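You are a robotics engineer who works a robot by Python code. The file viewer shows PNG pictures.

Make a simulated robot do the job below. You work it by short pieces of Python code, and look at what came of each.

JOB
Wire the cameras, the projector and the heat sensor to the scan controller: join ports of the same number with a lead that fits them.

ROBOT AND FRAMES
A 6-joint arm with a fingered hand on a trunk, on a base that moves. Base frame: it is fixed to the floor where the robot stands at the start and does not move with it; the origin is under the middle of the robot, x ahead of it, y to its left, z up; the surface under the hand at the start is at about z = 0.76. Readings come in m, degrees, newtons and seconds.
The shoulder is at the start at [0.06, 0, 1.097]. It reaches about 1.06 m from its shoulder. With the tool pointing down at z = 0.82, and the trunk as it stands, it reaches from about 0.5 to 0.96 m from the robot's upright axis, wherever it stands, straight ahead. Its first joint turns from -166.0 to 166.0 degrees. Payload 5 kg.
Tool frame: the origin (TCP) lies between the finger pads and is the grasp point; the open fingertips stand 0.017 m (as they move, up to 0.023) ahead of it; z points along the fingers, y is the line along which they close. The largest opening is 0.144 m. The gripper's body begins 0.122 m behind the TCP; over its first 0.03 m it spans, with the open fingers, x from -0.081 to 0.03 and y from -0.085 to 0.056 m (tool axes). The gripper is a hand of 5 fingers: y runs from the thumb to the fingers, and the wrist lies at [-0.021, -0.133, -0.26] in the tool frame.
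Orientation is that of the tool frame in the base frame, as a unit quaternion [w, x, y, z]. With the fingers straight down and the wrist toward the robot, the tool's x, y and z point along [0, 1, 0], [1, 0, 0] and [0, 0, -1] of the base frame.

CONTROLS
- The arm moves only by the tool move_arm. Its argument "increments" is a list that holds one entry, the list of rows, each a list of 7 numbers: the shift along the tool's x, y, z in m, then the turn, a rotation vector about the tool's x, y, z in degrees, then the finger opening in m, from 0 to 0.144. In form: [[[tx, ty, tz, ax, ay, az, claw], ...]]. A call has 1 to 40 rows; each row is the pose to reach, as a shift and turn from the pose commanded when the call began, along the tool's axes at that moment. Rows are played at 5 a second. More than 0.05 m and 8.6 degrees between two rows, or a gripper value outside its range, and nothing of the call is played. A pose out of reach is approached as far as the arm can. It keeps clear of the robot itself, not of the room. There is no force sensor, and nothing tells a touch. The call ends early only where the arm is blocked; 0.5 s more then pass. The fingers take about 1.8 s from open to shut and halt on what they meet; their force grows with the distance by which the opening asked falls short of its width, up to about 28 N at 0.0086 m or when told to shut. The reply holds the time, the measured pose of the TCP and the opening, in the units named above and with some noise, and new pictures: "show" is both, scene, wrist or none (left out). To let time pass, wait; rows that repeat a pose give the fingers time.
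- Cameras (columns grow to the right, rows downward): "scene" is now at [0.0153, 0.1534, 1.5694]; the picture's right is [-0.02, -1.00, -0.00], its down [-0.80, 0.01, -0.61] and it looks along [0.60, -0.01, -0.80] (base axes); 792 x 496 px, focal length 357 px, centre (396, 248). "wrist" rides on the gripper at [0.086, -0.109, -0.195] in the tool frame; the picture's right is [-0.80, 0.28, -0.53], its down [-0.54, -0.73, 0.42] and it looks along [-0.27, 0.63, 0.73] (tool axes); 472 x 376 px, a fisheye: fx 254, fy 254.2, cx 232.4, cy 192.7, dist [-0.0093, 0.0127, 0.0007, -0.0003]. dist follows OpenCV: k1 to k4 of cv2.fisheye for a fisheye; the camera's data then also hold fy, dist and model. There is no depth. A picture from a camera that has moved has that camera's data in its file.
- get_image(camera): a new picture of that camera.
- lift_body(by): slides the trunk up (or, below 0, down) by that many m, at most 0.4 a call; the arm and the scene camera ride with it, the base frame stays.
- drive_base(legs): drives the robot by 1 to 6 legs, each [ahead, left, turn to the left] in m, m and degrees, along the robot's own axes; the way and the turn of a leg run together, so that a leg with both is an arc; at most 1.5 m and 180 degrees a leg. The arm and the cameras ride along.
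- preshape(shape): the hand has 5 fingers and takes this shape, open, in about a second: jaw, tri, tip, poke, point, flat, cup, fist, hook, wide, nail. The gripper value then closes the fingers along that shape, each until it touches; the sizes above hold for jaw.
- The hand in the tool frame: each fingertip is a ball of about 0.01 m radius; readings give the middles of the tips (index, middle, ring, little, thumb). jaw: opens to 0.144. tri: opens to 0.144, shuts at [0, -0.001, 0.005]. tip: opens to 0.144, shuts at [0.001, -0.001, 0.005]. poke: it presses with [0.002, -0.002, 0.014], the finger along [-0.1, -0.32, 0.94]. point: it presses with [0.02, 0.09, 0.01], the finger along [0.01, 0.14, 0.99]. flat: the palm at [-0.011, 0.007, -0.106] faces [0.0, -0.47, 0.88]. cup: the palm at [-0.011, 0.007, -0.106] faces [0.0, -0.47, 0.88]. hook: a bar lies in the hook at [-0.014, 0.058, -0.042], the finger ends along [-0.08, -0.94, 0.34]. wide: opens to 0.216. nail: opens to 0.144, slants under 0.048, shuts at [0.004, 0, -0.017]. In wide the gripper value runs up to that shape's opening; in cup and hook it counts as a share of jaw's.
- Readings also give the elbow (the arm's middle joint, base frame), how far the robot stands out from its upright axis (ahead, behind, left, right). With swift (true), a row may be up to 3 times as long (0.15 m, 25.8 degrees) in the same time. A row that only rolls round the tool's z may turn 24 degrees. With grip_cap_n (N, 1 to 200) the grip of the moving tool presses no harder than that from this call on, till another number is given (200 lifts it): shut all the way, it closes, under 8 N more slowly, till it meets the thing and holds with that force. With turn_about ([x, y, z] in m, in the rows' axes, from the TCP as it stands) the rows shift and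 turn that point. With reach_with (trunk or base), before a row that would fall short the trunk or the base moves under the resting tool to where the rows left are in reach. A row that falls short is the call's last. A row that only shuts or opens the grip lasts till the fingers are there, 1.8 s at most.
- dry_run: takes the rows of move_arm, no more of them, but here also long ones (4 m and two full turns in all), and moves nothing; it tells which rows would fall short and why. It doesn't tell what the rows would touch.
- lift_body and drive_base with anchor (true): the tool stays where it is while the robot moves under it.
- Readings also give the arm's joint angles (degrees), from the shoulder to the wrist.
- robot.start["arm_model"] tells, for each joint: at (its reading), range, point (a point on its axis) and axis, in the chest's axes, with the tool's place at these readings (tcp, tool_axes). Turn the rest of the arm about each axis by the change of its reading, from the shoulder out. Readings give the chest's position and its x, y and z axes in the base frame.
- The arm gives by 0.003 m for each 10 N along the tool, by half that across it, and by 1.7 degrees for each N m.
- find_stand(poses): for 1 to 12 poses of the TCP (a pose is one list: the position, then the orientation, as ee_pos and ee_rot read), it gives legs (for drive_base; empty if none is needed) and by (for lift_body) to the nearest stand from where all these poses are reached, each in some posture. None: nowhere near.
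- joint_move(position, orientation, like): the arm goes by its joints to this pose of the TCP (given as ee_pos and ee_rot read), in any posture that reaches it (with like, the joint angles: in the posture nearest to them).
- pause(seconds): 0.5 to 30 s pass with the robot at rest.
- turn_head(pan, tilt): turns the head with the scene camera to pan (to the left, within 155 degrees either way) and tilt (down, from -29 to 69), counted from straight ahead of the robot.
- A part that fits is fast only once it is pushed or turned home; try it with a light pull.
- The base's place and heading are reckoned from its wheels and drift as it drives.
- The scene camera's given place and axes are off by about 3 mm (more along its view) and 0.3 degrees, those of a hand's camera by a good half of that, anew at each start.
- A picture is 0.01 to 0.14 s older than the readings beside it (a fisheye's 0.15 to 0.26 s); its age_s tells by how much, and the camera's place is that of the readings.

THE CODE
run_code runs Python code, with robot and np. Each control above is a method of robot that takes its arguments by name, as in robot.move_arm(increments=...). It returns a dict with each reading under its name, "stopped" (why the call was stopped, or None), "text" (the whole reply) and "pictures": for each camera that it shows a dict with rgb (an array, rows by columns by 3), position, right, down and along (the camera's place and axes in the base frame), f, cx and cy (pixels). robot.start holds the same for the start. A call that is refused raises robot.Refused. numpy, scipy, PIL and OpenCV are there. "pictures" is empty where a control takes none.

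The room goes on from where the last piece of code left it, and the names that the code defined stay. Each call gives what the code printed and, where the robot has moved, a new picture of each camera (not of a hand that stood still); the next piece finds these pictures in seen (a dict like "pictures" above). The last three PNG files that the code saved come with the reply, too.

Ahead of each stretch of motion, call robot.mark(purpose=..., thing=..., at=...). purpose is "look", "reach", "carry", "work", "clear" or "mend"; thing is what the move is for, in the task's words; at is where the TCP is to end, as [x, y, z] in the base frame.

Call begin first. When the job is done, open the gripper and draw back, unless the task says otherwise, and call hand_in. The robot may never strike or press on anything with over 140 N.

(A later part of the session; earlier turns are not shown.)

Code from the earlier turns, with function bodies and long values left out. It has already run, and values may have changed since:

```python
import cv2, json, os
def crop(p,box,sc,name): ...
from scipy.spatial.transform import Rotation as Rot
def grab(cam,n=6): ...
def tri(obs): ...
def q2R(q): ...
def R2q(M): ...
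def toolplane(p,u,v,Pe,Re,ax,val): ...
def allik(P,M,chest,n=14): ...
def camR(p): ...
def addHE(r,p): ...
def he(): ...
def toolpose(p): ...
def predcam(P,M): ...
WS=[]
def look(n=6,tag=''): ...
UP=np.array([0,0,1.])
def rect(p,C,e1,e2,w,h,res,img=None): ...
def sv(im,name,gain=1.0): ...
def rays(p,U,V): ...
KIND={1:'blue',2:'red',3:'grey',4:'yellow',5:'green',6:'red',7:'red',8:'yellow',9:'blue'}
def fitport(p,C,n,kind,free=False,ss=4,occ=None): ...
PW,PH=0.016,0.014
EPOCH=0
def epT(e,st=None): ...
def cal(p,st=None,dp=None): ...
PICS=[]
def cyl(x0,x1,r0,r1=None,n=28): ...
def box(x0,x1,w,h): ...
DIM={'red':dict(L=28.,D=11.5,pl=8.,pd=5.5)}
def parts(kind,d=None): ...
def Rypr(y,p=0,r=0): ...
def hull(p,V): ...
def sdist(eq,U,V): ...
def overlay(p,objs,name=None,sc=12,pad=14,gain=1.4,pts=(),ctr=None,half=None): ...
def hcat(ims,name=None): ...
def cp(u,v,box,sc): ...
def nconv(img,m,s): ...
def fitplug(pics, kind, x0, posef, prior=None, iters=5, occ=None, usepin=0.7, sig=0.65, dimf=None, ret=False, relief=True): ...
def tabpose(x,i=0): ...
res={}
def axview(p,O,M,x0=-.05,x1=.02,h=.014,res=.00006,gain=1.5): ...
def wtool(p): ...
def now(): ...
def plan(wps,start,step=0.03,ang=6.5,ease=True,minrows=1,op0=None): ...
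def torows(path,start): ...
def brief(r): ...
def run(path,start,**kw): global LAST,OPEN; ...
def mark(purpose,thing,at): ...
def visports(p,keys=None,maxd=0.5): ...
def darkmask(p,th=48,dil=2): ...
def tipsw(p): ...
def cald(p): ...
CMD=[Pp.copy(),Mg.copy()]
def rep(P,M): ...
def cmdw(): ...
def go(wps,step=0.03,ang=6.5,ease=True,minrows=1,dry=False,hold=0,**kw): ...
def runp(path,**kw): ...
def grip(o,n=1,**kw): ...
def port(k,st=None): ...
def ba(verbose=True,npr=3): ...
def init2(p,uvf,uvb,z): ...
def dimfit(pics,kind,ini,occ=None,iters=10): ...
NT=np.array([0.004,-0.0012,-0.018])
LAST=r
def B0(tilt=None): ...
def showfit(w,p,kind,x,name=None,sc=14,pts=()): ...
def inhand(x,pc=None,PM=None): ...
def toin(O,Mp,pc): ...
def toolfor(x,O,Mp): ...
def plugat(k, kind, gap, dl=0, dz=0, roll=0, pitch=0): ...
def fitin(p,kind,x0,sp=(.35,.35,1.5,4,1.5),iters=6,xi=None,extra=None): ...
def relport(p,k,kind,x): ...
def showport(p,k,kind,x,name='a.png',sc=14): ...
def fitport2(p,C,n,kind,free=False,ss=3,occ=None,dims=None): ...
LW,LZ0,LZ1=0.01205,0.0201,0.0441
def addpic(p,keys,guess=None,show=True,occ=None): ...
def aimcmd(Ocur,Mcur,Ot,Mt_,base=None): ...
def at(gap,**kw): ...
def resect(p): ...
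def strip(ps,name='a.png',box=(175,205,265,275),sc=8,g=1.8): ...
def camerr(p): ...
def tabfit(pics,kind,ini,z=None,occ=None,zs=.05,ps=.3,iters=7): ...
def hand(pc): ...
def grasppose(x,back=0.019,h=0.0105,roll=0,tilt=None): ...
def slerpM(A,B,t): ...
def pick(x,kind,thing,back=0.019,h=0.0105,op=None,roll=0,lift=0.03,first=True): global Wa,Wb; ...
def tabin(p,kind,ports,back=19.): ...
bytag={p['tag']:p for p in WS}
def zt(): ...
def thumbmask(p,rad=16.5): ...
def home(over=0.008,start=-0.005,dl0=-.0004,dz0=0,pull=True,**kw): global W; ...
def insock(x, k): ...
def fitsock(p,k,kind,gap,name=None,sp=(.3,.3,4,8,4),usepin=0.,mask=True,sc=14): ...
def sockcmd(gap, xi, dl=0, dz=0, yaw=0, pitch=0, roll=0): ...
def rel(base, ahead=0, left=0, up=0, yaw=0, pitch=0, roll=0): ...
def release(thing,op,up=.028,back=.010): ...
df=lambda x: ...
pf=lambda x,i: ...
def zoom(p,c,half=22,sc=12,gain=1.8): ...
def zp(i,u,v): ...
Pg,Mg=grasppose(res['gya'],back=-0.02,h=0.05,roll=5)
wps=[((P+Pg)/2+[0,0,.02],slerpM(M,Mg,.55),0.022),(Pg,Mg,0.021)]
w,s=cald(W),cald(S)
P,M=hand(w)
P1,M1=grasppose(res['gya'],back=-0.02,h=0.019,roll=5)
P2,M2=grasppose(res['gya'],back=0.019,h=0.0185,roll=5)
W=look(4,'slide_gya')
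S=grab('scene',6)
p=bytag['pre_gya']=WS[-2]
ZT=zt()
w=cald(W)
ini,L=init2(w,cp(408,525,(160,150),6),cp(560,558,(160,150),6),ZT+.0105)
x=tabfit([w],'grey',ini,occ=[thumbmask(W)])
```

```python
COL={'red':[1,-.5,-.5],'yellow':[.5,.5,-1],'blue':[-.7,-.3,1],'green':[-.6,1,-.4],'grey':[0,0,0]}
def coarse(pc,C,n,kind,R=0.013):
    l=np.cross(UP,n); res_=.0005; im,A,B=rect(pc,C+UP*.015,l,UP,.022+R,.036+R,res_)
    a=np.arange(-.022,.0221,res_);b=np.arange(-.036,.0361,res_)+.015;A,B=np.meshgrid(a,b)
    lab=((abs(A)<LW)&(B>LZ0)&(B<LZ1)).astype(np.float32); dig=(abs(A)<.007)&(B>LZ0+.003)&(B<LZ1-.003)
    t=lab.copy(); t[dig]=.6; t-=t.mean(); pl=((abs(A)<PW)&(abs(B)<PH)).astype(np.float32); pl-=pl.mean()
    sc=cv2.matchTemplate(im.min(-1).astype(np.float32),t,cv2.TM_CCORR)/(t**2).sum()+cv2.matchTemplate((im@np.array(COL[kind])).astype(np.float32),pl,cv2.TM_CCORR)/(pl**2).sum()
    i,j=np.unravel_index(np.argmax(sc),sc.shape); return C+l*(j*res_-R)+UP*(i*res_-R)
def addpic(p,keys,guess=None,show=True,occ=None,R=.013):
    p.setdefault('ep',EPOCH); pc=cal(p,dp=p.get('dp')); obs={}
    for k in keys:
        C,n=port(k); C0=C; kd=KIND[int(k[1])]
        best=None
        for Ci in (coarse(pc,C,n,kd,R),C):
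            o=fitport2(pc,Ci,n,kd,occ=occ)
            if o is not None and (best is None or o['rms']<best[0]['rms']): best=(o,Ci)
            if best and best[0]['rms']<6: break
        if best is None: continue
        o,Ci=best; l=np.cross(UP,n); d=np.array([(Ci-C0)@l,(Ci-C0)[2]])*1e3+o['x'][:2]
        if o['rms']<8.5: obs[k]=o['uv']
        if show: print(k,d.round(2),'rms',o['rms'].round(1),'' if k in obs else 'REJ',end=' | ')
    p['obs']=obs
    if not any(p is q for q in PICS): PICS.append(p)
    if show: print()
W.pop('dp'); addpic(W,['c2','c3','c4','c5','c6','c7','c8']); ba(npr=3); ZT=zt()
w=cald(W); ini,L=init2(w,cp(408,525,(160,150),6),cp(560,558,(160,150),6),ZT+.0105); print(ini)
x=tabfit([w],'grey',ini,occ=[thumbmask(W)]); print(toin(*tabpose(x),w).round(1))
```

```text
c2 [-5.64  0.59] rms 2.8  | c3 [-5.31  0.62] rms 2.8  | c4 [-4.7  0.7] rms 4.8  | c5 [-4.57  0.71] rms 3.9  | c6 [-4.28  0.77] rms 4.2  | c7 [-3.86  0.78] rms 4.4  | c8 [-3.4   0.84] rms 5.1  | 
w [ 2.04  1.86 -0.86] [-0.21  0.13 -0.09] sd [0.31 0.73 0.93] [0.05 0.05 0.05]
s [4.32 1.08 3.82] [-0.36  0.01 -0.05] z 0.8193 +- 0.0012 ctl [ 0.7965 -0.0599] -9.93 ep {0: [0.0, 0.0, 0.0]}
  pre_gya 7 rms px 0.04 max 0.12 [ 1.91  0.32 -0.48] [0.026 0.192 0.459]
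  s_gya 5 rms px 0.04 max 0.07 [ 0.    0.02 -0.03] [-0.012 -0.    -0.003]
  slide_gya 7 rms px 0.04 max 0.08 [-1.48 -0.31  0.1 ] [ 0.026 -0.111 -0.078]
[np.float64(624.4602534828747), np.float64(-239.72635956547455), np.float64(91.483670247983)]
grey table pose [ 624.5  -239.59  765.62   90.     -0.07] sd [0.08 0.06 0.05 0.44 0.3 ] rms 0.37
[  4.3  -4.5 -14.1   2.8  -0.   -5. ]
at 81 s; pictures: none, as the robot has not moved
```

```python
SIGP=np.array([.0006]*3+[np.radians(.13)]*3)
Wn=look(4,'slide_gya2'); print(Wn['position']-W['position'],np.abs(Wn['rgb'].astype(int)-W['rgb']).mean())
addpic(Wn,['c2','c4','c6','c8']); PICS.pop()
import glob
fs=sorted(glob.glob('pics/*wrist.json'),key=lambda f:int(os.path.basename(f).split('_')[0]))[-26:]
for f in fs: j=json.load(open(f)); print(os.path.basename(f),j['position'],j['along'],j['age_s'])
```

```text
[0. 0. 0.] 1.1300468055054693
c2 [-3.88  0.53] rms 2.8  | c4 [-3.17  0.48] rms 4.8  | c6 [-2.92  0.4 ] rms 4.2  | c8 [-2.41  0.31] rms 5.1  | 
307_wrist.json [0.6963, -0.3952, 1.0187] [0.0258, -0.6399, -0.768] 0.159
308_wrist.json [0.6963, -0.3952, 1.0187] [0.0258, -0.6399, -0.768] 0.159
309_wrist.json [0.6963, -0.3952, 1.0187] [0.0258, -0.6399, -0.768] 0.159
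313_wrist.json [0.522, -0.276, 1.113] [0.3371, -0.5431, -0.769] 0.175
314_wrist.json [0.522, -0.276, 1.113] [0.3371, -0.5431, -0.769] 0.175
315_wrist.json [0.522, -0.276, 1.113] [0.3371, -0.5431, -0.769] 0.175
316_wrist.json [0.522, -0.276, 1.113] [0.3371, -0.5431, -0.769] 0.175
317_wrist.json [0.522, -0.276, 1.113] [0.3371, -0.5431, -0.769] 0.175
318_wrist.json [0.522, -0.276, 1.113] [0.3371, -0.5431, -0.769] 0.175
325_wrist.json [0.522, -0.276, 1.113] [0.3371, -0.5431, -0.769] 0.175
328_wrist.json [0.5325, -0.2146, 1.0137] [0.5611, 0.1024, -0.8214] 0.185
329_wrist.json [0.5325, -0.2146, 1.0137] [0.5611, 0.1024, -0.8214] 0.185
330_wrist.json [0.5325, -0.2146, 1.0137] [0.5611, 0.1024, -0.8214] 0.185
331_wrist.json [0.5325, -0.2146, 1.0137] [0.5611, 0.1024, -0.8214] 0.185
332_wrist.json [0.5325, -0.2146, 1.0137] [0.5611, 0.1024, -0.8214] 0.185
333_wrist.json [0.5325, -0.2146, 1.0137] [0.5611, 0.1024, -0.8214] 0.185
340_wrist.json [0.5325, -0.2146, 1.0137] [0.5611, 0.1024, -0.8214] 0.185
342_wrist.json [0.5303, -0.2569, 0.9825] [0.5641, 0.1009, -0.8195] 0.181
343_wrist.json [0.5303, -0.2569, 0.9825] [0.5641, 0.1009, -0.8195] 0.181
344_wrist.json [0.5303, -0.2569, 0.9825] [0.5641, 0.1009, -0.8195] 0.181
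345_wrist.json [0.5303, -0.2569, 0.9825] [0.5641, 0.1009, -0.8195] 0.181
352_wrist.json [0.5303, -0.2569, 0.9825] [0.5641, 0.1009, -0.8195] 0.181
353_wrist.json [0.5303, -0.2569, 0.9825] [0.5641, 0.1009, -0.8195] 0.181
354_wrist.json [0.5303, -0.2569, 0.9825] [0.5641, 0.1009, -0.8195] 0.181
355_wrist.json [0.5303, -0.2569, 0.9825] [0.5641, 0.1009, -0.8195] 0.181
356_wrist.json [0.5303, -0.2569, 0.9825] [0.5641, 0.1009, -0.8195] 0.181
at 81 s; pictures: none, as the robot has not moved
```

```python
def look(n=6,tag=''):
    p=grab('wrist',n); p['tag']=tag; p['tips']=np.array(LAST['fingertips']); p['ep']=EPOCH; p['cmd']=(CMD[0].copy(),CMD[1].copy()); p['ee']=(np.array(LAST['ee_pos']),q2R(LAST['ee_rot'])); WS.append(p); bytag[tag]=p; return p
def scene(n=6):
    p=grab('scene',n); p['ep']=EPOCH; return p
def truth(p):
    P,M=hand(cald(p)); Re,te=epT(p['ep']); c=(Re@p['cmd'][0]+te,Re@p['cmd'][1]); n_=port('c5')[1]; F=np.stack([n_,np.cross(UP,n_),UP],1)
    d=(P+M@NT)-(c[0]+c[1]@NT); print('true-cmd (ahead,left,up)',(d@F*1e3).round(2),'rot',(np.degrees(Rot.from_matrix(M@c[1].T).as_rotvec())@F).round(2)); return d
P,M=cmdw()
go([(P+[.003,-.002,0],M,0.022),(P+[.003,-.014,-.001],M,0.022)],step=.006)
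W=look(4,'slide2_gya'); addpic(W,['c4','c5','c6','c7','c8']); resect(W); truth(W); S=scene()
crop(W,(160,150,340,340),6,'a.png'); crop(S,(480,190,620,300),8,'b.png')
```

```text
t 82.5 stopped None pos [0.6237, -0.2531, 0.7619] open 0.0217 tips [0.0031, 0.0212, -0.0156] [0.0027, -0.0217, -0.0177] q [41.8, 52.0, 0.0, 89.1, -102.9, -54.4, 118.5] trunk [-0.506, 0.084]
  meas-cmd mm [0.9 0.8 1.8] deg [-0.16  0.05  0.16]
c4 [-0.8   0.51] rms 4.3  | c5 [-0.93  0.51] rms 3.8  | c6 [-0.9   0.46] rms 4.0  | c7 [-0.81  0.36] rms 4.2  | c8 [-0.64  0.32] rms 4.7  | 
resect [-0.55 -0.11  0.09] [-0.03  0.   -0.04] px [ 0.08  0.   -0.02  0.02 -0.05  0.01 -0.05 -0.03  0.04  0.  ]
true-cmd (ahead,left,up) [-0.22  1.9   2.51] rot [-0.39  0.15  0.12]
at 83 s; pictures: scene, wrist, a.png, b.png
```

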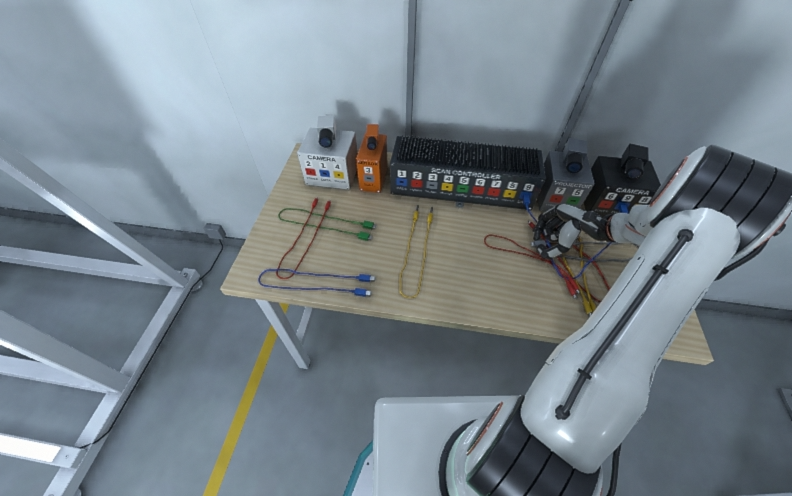

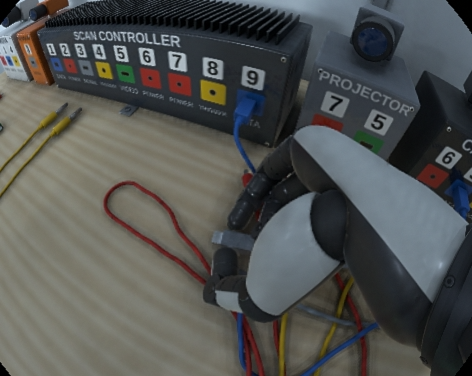

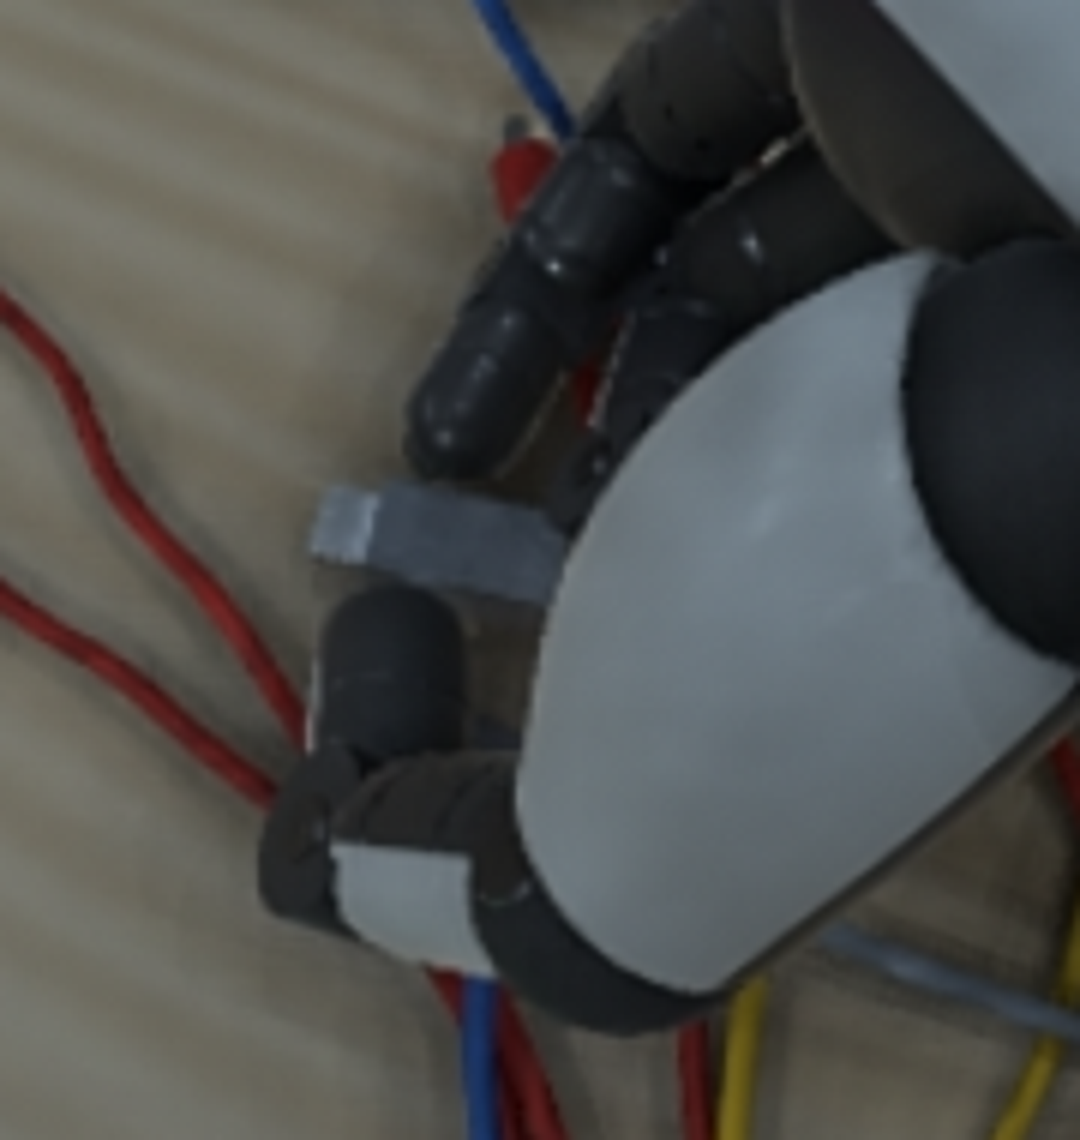

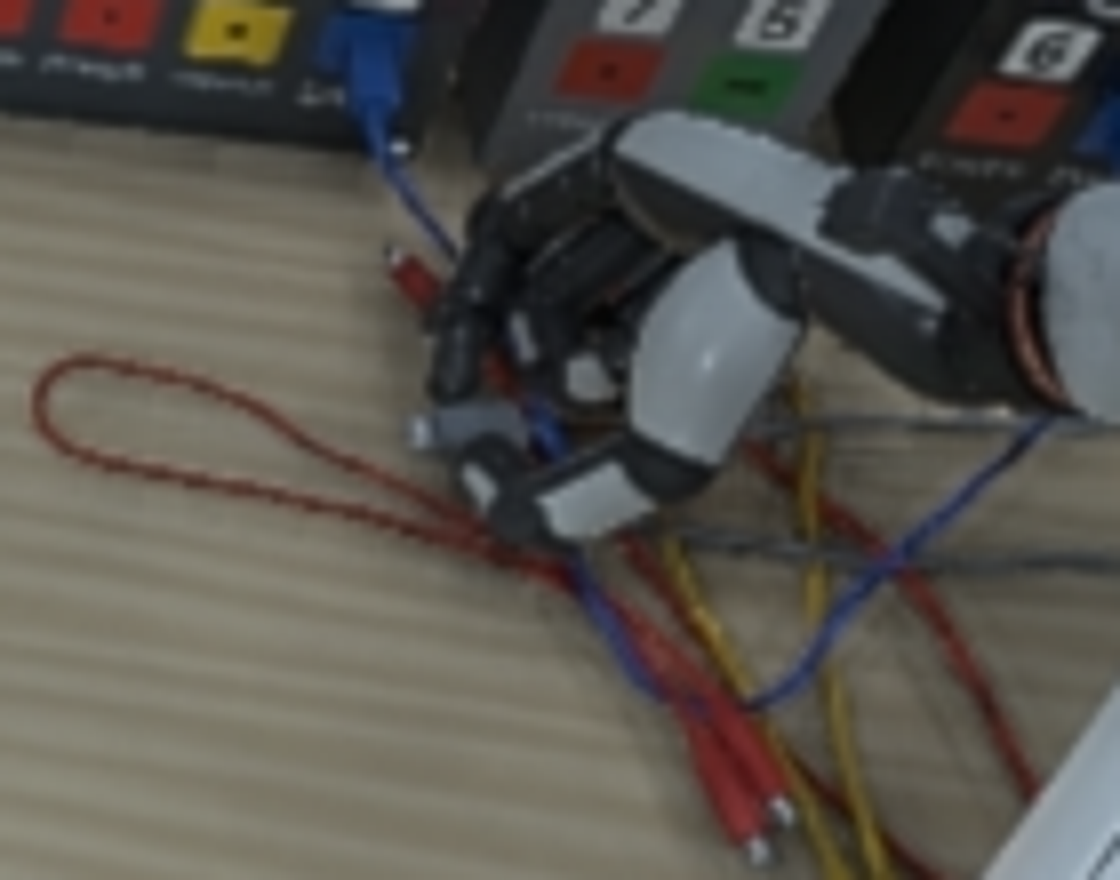

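```python
grip(0.0,1,grip_cap_n=8)
Wa=look(4,'shut_gya'); P,M=cmdw()
xs_=np.array([700,-70,0,30,0]); Ps,Ms=grasppose(xs_,back=0.010,h=0.021,roll=3)
mark('carry','grey lead plug out of the heap',Ps)
go([(P+[.002,.006,.014],M,0.0),(P+[.008,.04,.02],M,0.0)],step=.012,grip_cap_n=8)
W=look(4,'lift_gya'); strip([Wa,W],box=(180,195,280,295),sc=7); S=scene(); crop(S,(450,190,620,310),7,'b.png')
```

```text
t 84.0 stopped None pos [0.6236, -0.2539, 0.7598] open 0.0084 tips [0.0042, 0.0137, -0.0157] [0.0043, -0.0184, -0.0178] q [41.8, 52.1, 0.0, 89.0, -103.0, -54.4, 118.7] trunk [-0.506, 0.084]
  meas-cmd mm [ 0.8  0.  -0.3] deg [-0.26  0.15  0.11]
t 86.7 stopped None pos [0.6308, -0.2134, 0.7787] open 0.0067 tips [0.0054, 0.0135, -0.0151] [0.0038, -0.0177, -0.0168] q [38.4, 47.8, 0.0, 94.1, -101.0, -52.1, 118.5] trunk [-0.506, 0.084]
  meas-cmd mm [ 0.   0.5 -1.4] deg [0.07 0.16 0.02]
at 87 s; pictures: scene, wrist, a.png, b.png
```

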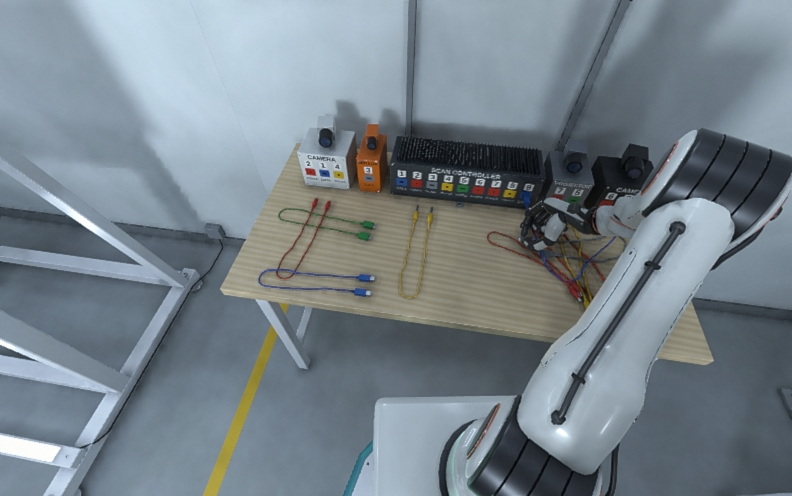

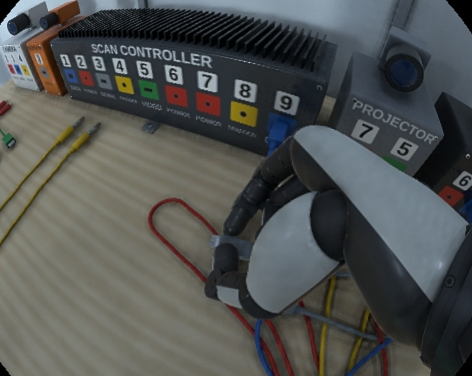

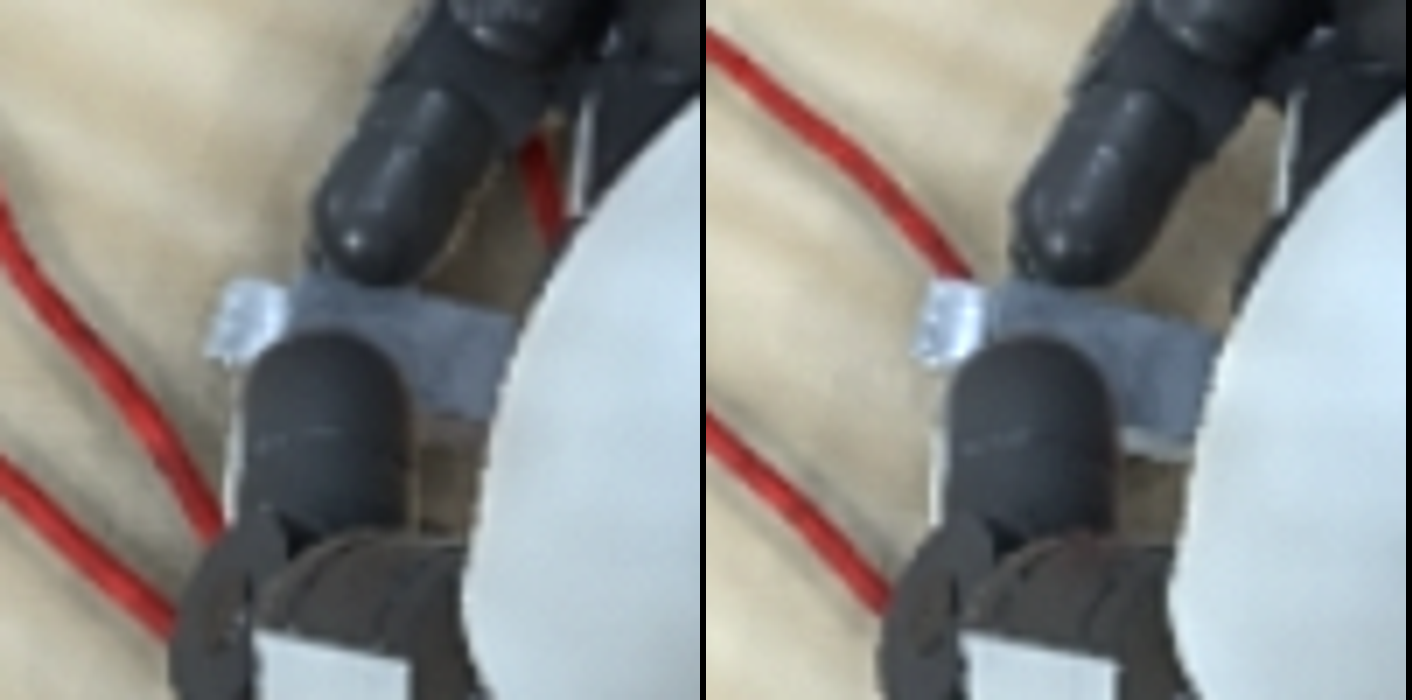

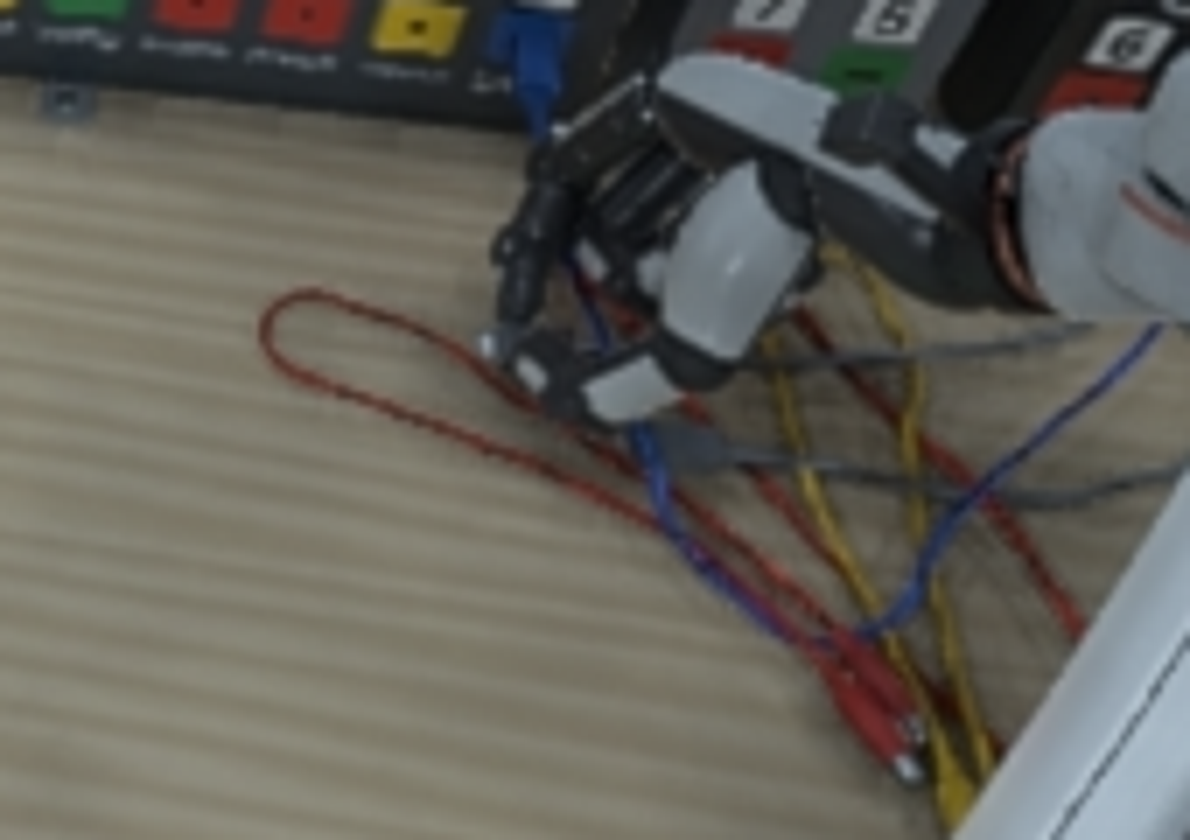

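```python
P,M=cmdw(); print(P)
mark('mend','blue cable off the second grey plug',P+[0,-.065,-.012])
go([(P+[-.004,-.035,.004],M,0.0),(P+[-.006,-.066,.002],M,0.0),(P+[-.006,-.068,-.012],M,0.0)],step=.014)
S=scene(); crop(S,(470,190,640,310),7,'a.png')
```

```text
[ 0.6307583  -0.21392799  0.78011325]
t 88.8 stopped None pos [0.6242, -0.2811, 0.7683] open 0.0063 tips [0.0054, 0.0135, -0.0151] [0.0035, -0.0178, -0.0177] q [43.8, 54.0, 0.0, 83.9, -105.2, -58.2, 123.0] trunk [-0.506, 0.084]
  meas-cmd mm [-0.6  0.8  0.2] deg [0.25 0.14 0.08]
at 89 s; pictures: scene, wrist, a.png
```

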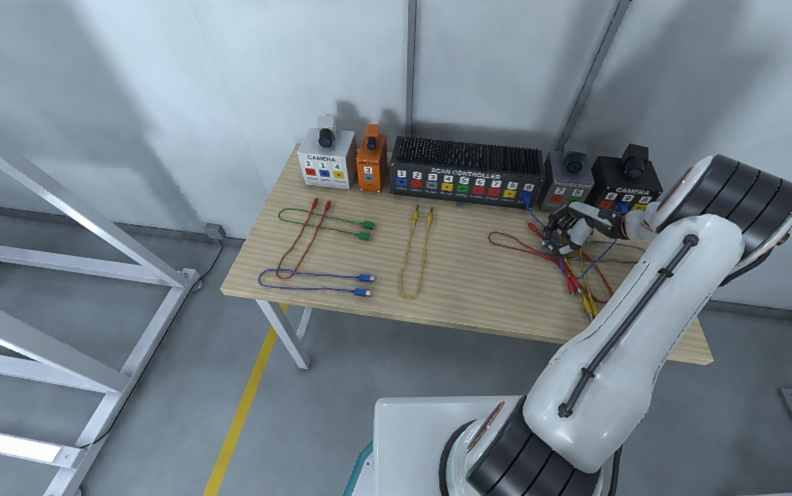

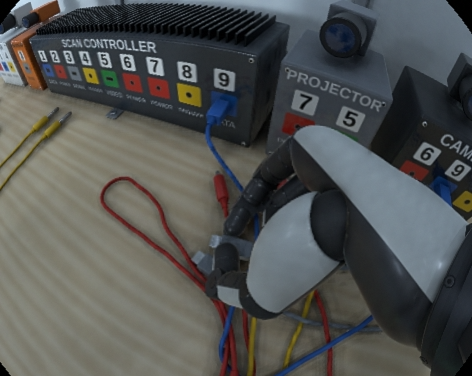

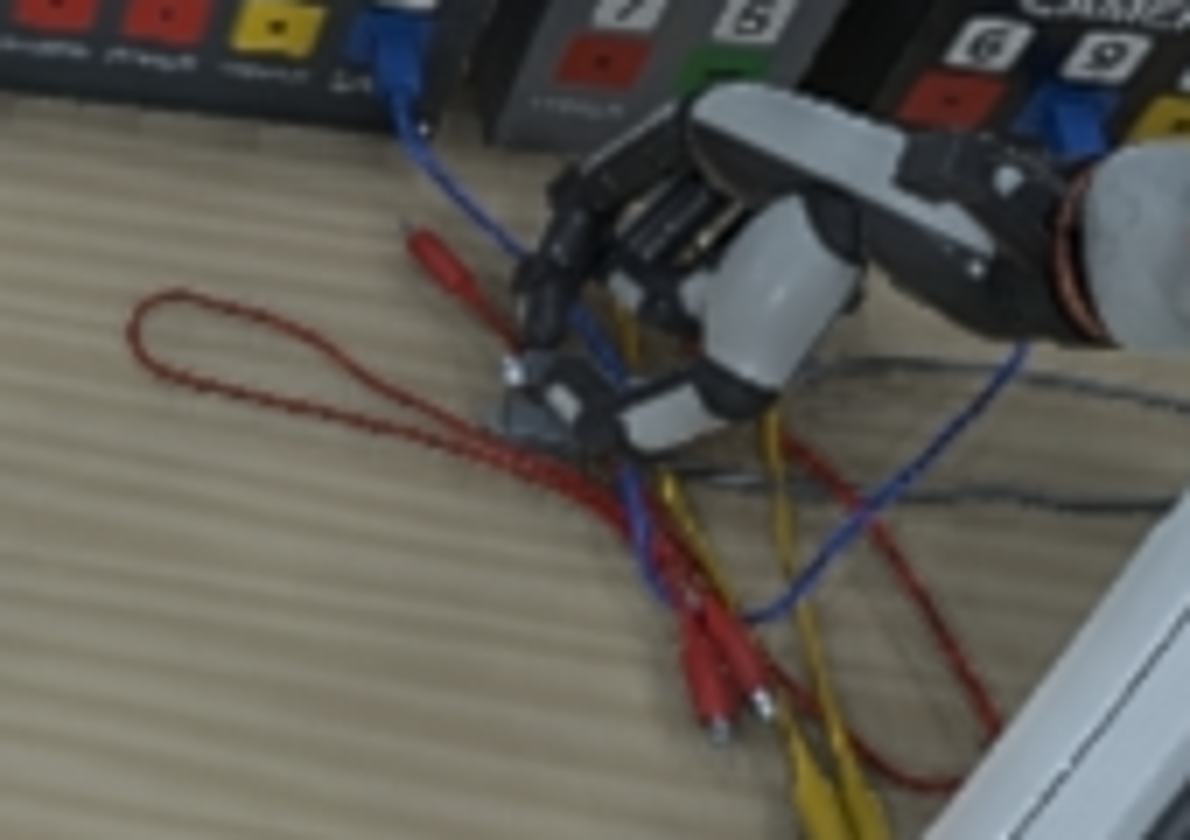

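```python
P,M=cmdw()
xs_=np.array([715,-60,0,25,0]); Ps,Ms=grasppose(xs_,back=0.008,h=0.0185,roll=3)
wps=[(P+[.002,.05,.001],M,0.0),(P+[.015,.10,.008],slerpM(M,Ms,.15),0.0),(Ps+[-.02,-.025,.018],slerpM(M,Ms,.85),0.0),(Ps,Ms,0.0)]
go(wps,dry=True)
mark('carry','grey lead plug out of the heap',Ps)
go(wps,step=.018,ang=6)
W=look(4,'set_gya'); S=scene(); strip([W],'b.png',box=(170,190,290,300)); crop(S,(430,190,640,320),6,'a.png')
```

```text
14 every row is in reach
fingertips at the last pose, as now bent (base frame): [[0.717, -0.074, 0.776], [0.667, -0.083, 0.827], [0.642, -0.091, 0.823], [0.625, -0.096, 0.822], [0.701, -0.048, 0.778]]
t 93.0 stopped None pos [0.7133, -0.0594, 0.7635] open 0.0063 tips [0.0054, 0.0135, -0.0151] [0.0035, -0.0178, -0.0177] q [1.4, 40.3, 0.0, 114.8, 60.4, -28.2, 24.0] trunk [-0.506, 0.084]
  meas-cmd mm [0.4 1.9 2.3] deg [-0.21  0.11 -0.1 ]
at 93 s; pictures: scene, wrist, b.png, a.png
```

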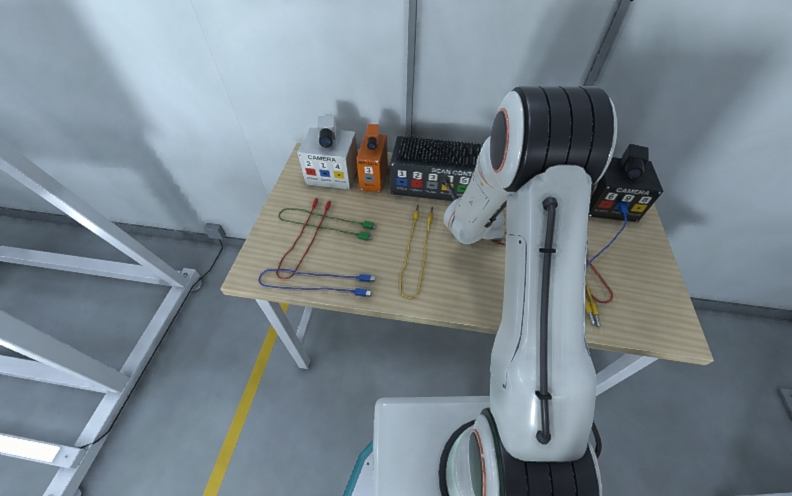

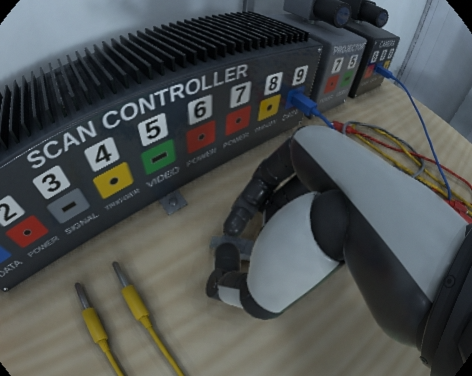

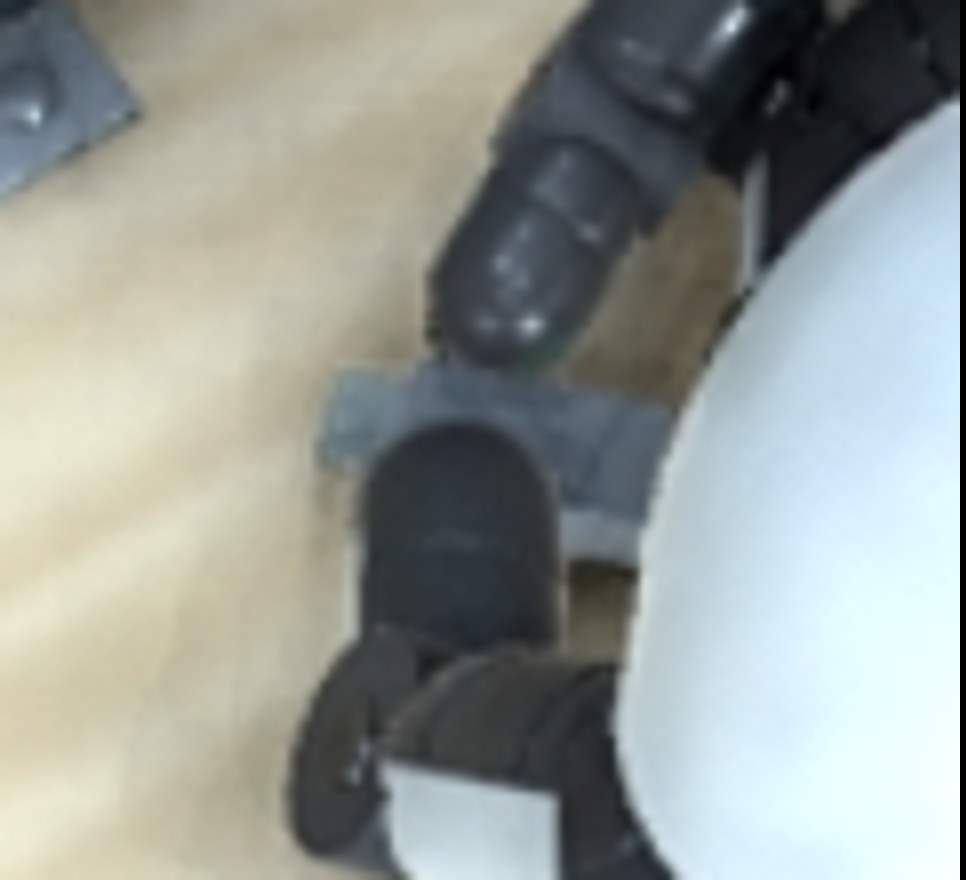

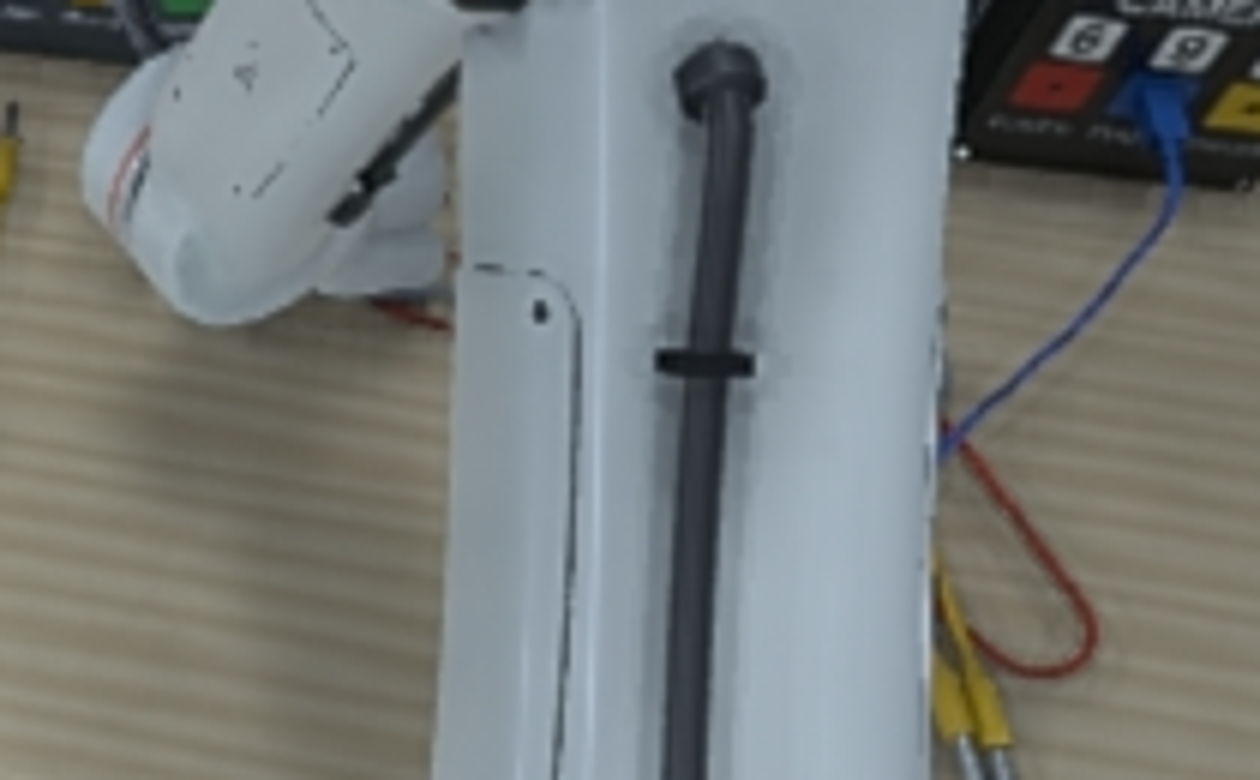

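```python
addpic(W,['c3','c4','c5','c6','c7','c8']); ba(npr=1); ZT=zt(); truth(W)
P,M=cmdw(); xs_=np.array([714.5,-59.5,0,27,0]); Pg,Mg=grasppose(xs_,back=0.0205,h=0.0105)
mark('reach','grey lead plug for controller port 3',Pg)
runp([(P+[0,0,.001],M,0.02),(P+[0,0,.001],M,0.02)]+[(P+(Pg-P)*np.array([t,t,tz]),slerpM(M,Mg,t),0.02) for t,tz in ((.4,.15),(.8,.5),(1,.85),(1,1))],grip_cap_n=200)
W=look(4,'down_gya'); strip([W],'a.png',box=(170,190,290,300))
grip(0.0,1,grip_cap_n=5); Wa=look(6,'shut2_gya'); strip([Wa],'b.png',box=(170,190,290,300));
```

```text
c3 [-0.97 -1.99] rms 4.6  | c4 [-1.34 -1.99] rms 6.0  | c5 [-1.79 -1.92] rms 5.1  | c6 [-2.27 -1.88] rms 4.3  | c7 [-2.57 -2.03] rms 3.4  | c8 [-2.97 -1.98] rms 5.1  | 
w [ 1.81  1.79 -0.77] [-0.19  0.13 -0.12] sd [0.33 0.79 1.  ] [0.05 0.05 0.06]
s [4.18 0.99 4.17] [-0.36  0.02 -0.07] z 0.8193 +- 0.0013 ctl [ 0.7965 -0.06  ] -9.9 ep {0: [0.0, 0.0, 0.0]}
  set_gya 6 rms px 0.04 max 0.09 [-1.09 -0.27 -0.21] [ 0.067 -0.117  0.04 ]
true-cmd (ahead,left,up) [-0.3   1.43  2.43] rot [-0.02  0.09 -0.04]
t 94.6 stopped None pos [0.7031, -0.0652, 0.7552] open 0.0214 tips [0.0041, 0.021, -0.016] [0.0034, -0.0224, -0.0184] q [1.8, 41.1, 0.0, 117.3, 53.3, -33.0, 31.1] trunk [-0.506, 0.084]
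  meas-cmd mm [1.4 2.2 2. ] deg [-0.02  0.09 -0.19]
t 95.7 stopped None pos [0.7031, -0.0657, 0.7547] open 0.0188 tips [0.0043, 0.018, -0.0162] [0.0044, -0.0197, -0.0179] q [1.8, 41.1, 0.0, 117.3, 53.3, -33.0, 31.1] trunk [-0.506, 0.084]
  meas-cmd mm [1.4 1.7 1.5] deg [ 0.06  0.23 -0.15]
at 96 s; pictures: scene, wrist, a.png, b.png
```

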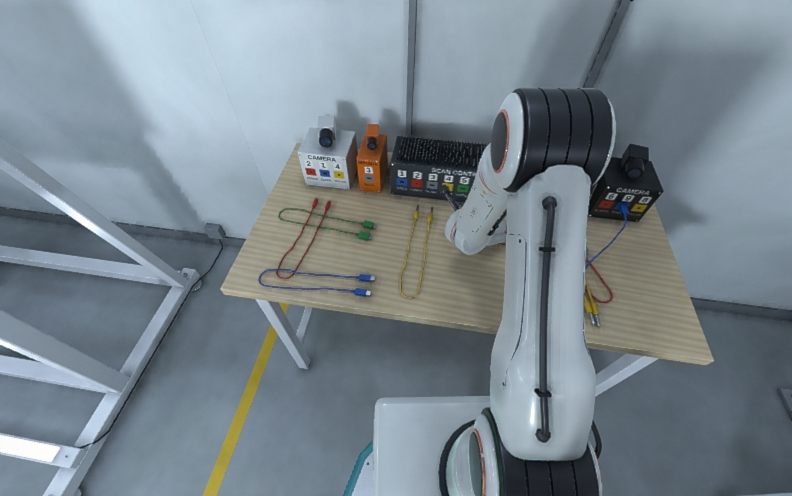

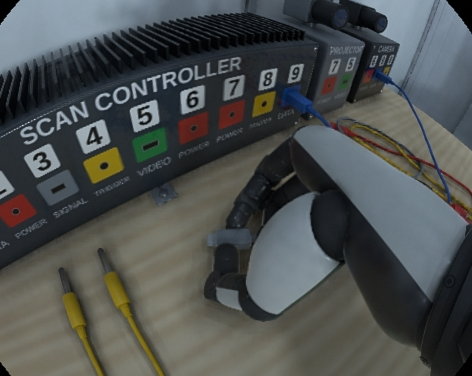

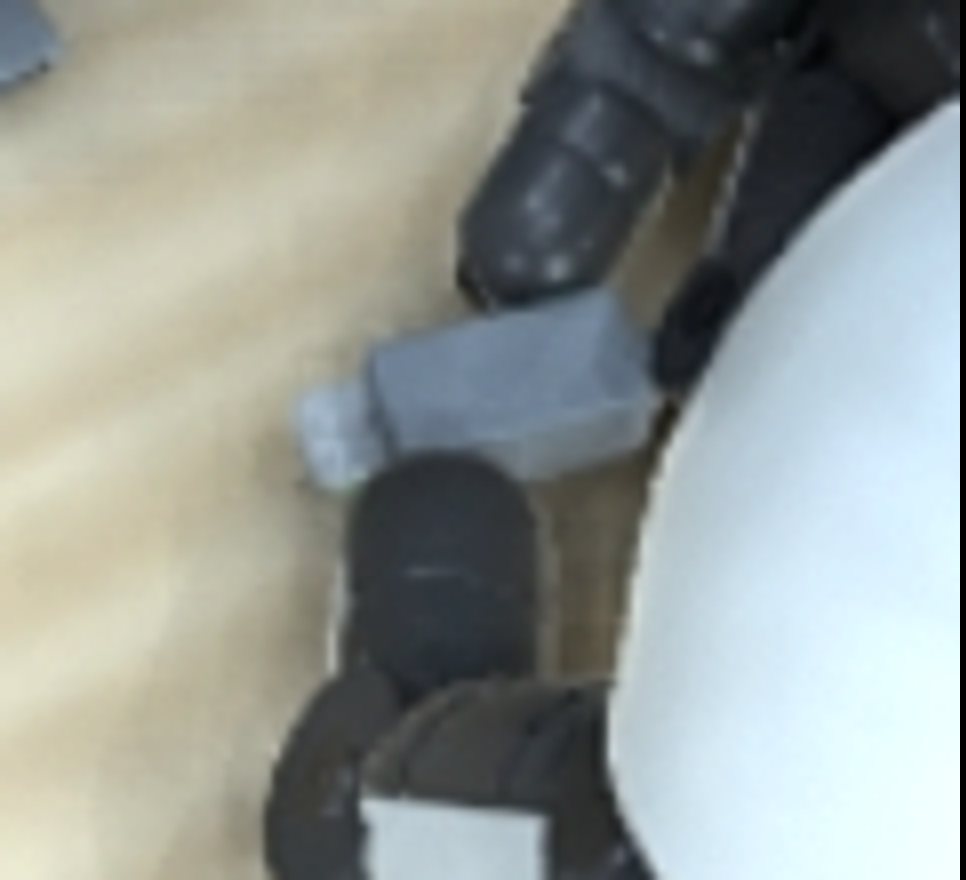

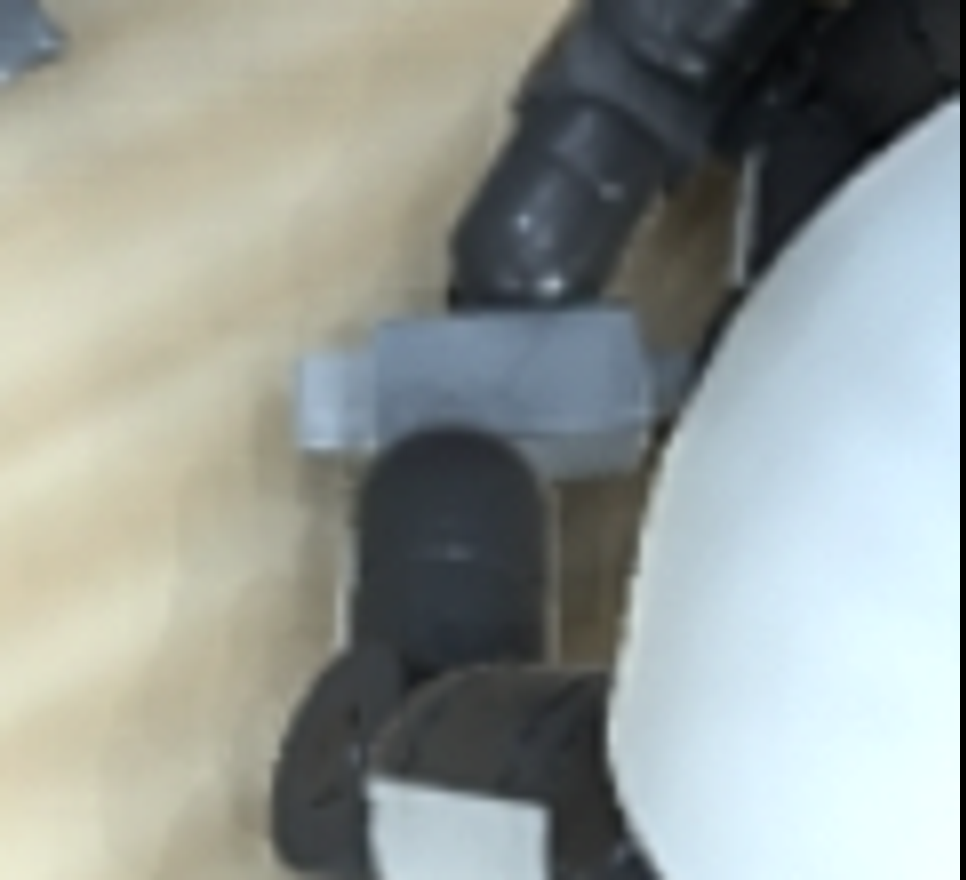

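```python
addpic(Wa,['c3','c4','c5','c6','c7','c8']); resect(Wa); w=cald(Wa)
ini,L=init2(w,cp(378,375,(170,190),8),cp(640,368,(170,190),8),ZT+.0106); x=tabfit([w],'grey',ini,occ=[thumbmask(Wa)]); print(toin(*tabpose(x),w).round(1),L); d=truth(Wa)
x[3]+=7
Pg,Mg=grasppose(x,back=0.0205,h=0.0105); Pg[:2]-=d[:2]*.5; P,M=cmdw()
mark('mend','grey lead plug for controller port 3',Pg)
runp([(P+(Pg-P)*t+UP*u,slerpM(M,Mg,t),o) for t,u,o in ((.15,.002,.019),(.45,.003,.02),(.75,.003,.02),(.95,.001,.02),(1,0,.02))],grip_cap_n=200)
W=look(4,'down2_gya')
grip(0.0,1,grip_cap_n=8); Wa=look(6,'shut3_gya'); strip([W,Wa],'b.png',box=(180,195,280,295),sc=7);
```

```text
c3 [ 0.26 -0.39] rms 3.8  | c4 [ 0.25 -0.47] rms 5.3  | c5 [ 0.19 -0.6 ] rms 4.6  | c6 [ 0.14 -0.68] rms 4.0  | c7 [ 0.02 -0.87] rms 3.5  | c8 [-0.03 -0.94] rms 4.2  | 
resect [ 0.08 -0.22 -0.13] [ 0.1   0.02 -0.07] px [-0.01 -0.01  0.02  0.01 -0.    0.    0.01  0.02 -0.02 -0.03  0.01 -0.01]
grey table pose [706.92 -59.25 765.62  47.24   0.25] sd [0.1  0.1  0.05 0.37 0.34] rms 0.31
[13.4 -2.2 -6.9 20.3  0.3 -0.2] 0.029084684201291382
true-cmd (ahead,left,up) [0.35 1.72 1.62] rot [ 0.08  0.25 -0.09]
t 97.8 stopped None pos [0.699, -0.0713, 0.7546] open 0.0213 tips [0.004, 0.0216, -0.0164] [0.0032, -0.0223, -0.0185] q [14.4, 41.7, 0.0, 115.6, -14.8, -28.2, 62.6] trunk [-0.506, 0.084]
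  meas-cmd mm [0.2 1.6 1.4] deg [ 0.04  0.2  -0.  ]
t 98.8 stopped None pos [0.6987, -0.072, 0.7534] open 0.016 tips [0.0049, 0.0175, -0.0156] [0.0045, -0.0175, -0.019] q [14.5, 41.7, 0.0, 115.7, -14.9, -28.2, 62.8] trunk [-0.506, 0.084]
  meas-cmd mm [-0.1  0.9  0.2] deg [0.28 0.2  0.04]
at 99 s; pictures: scene, wrist, b.png
```

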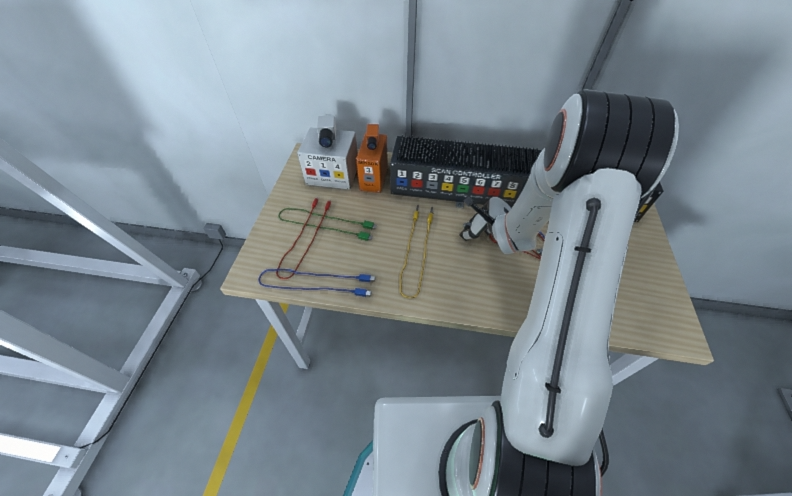

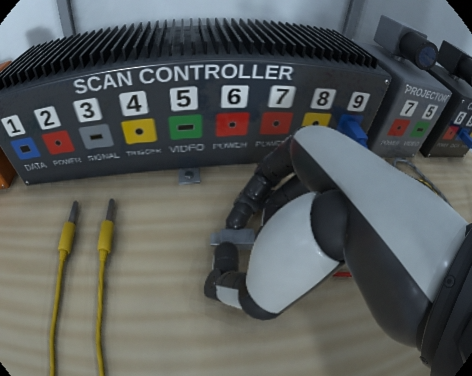

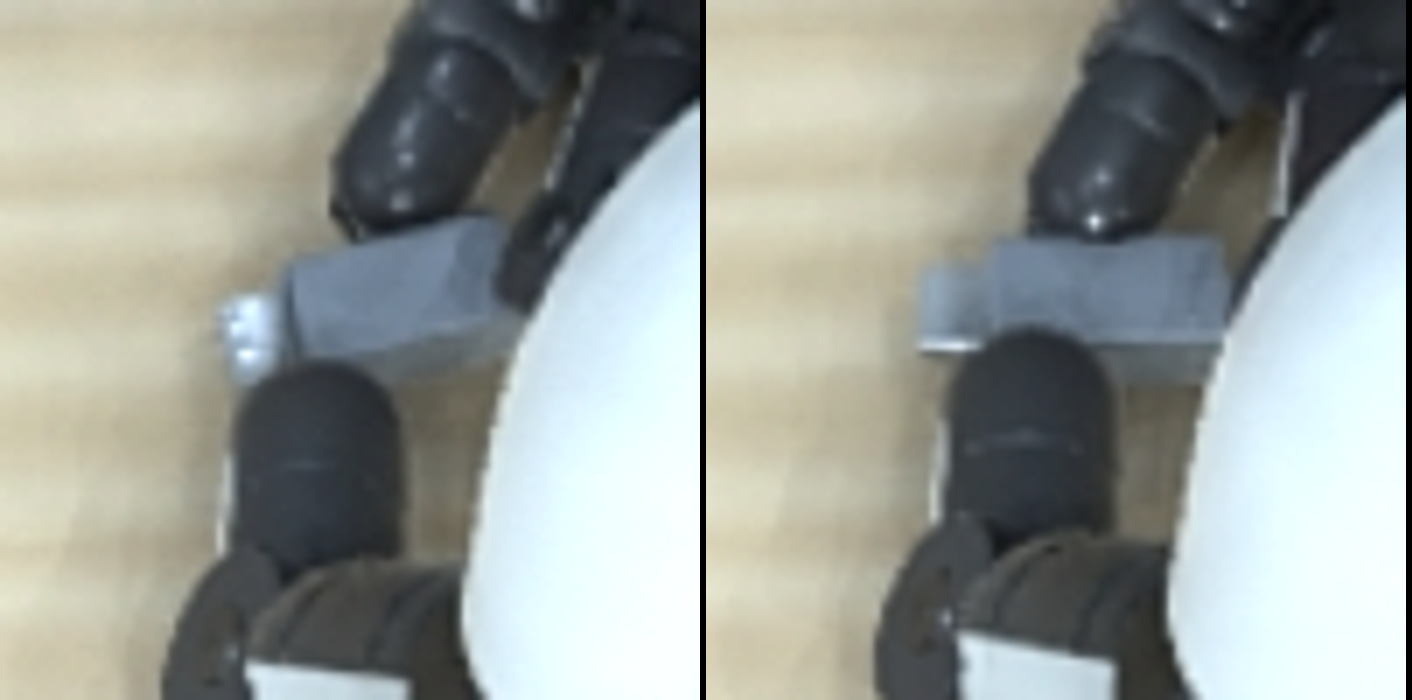

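```python
P,M=cmdw(); c=P+M@NT; print(c)
xs_=np.array([c[0]*1e3-8,c[1]*1e3-22,0,70,0]); P1,M1=grasppose(xs_,back=0,h=0.012)
xs2=np.array([xs_[0]-.5,xs_[1]-7,0,86,0]); P2,M2=grasppose(xs2,back=0,h=0.014)
mark('mend','grey lead plug for controller port 3',P2)
runp([(P+(P1-P)*t+UP*u,slerpM(M,M1,t),0.0) for t,u in ((.25,.003),(.65,.003),(1,0))]+[(P1+(P2-P1)*t,slerpM(M1,M2,t),o) for t,o in ((0.1,.024),(.4,.026),(.75,.026),(1,.026))],grip_cap_n=8)
W=look(4,'down3_gya'); strip([W],'b.png',box=(170,190,290,300)); S=scene(); crop(S,(430,190,640,320),6,'a.png')
```

```text
[ 0.69462443 -0.07670343  0.77082203]
t 101.1 stopped None pos [0.6893, -0.0987, 0.7569] open 0.0261 tips [0.0037, 0.0237, -0.0162] [0.0035, -0.0239, -0.0183] q [26.1, 48.6, 0.0, 99.8, -80.7, -42.6, 101.8] trunk [-0.506, 0.084]
  meas-cmd mm [1.6 1.6 0.2] deg [ 0.19  0.28 -0.2 ]
at 101 s; pictures: scene, wrist, b.png, a.png
```

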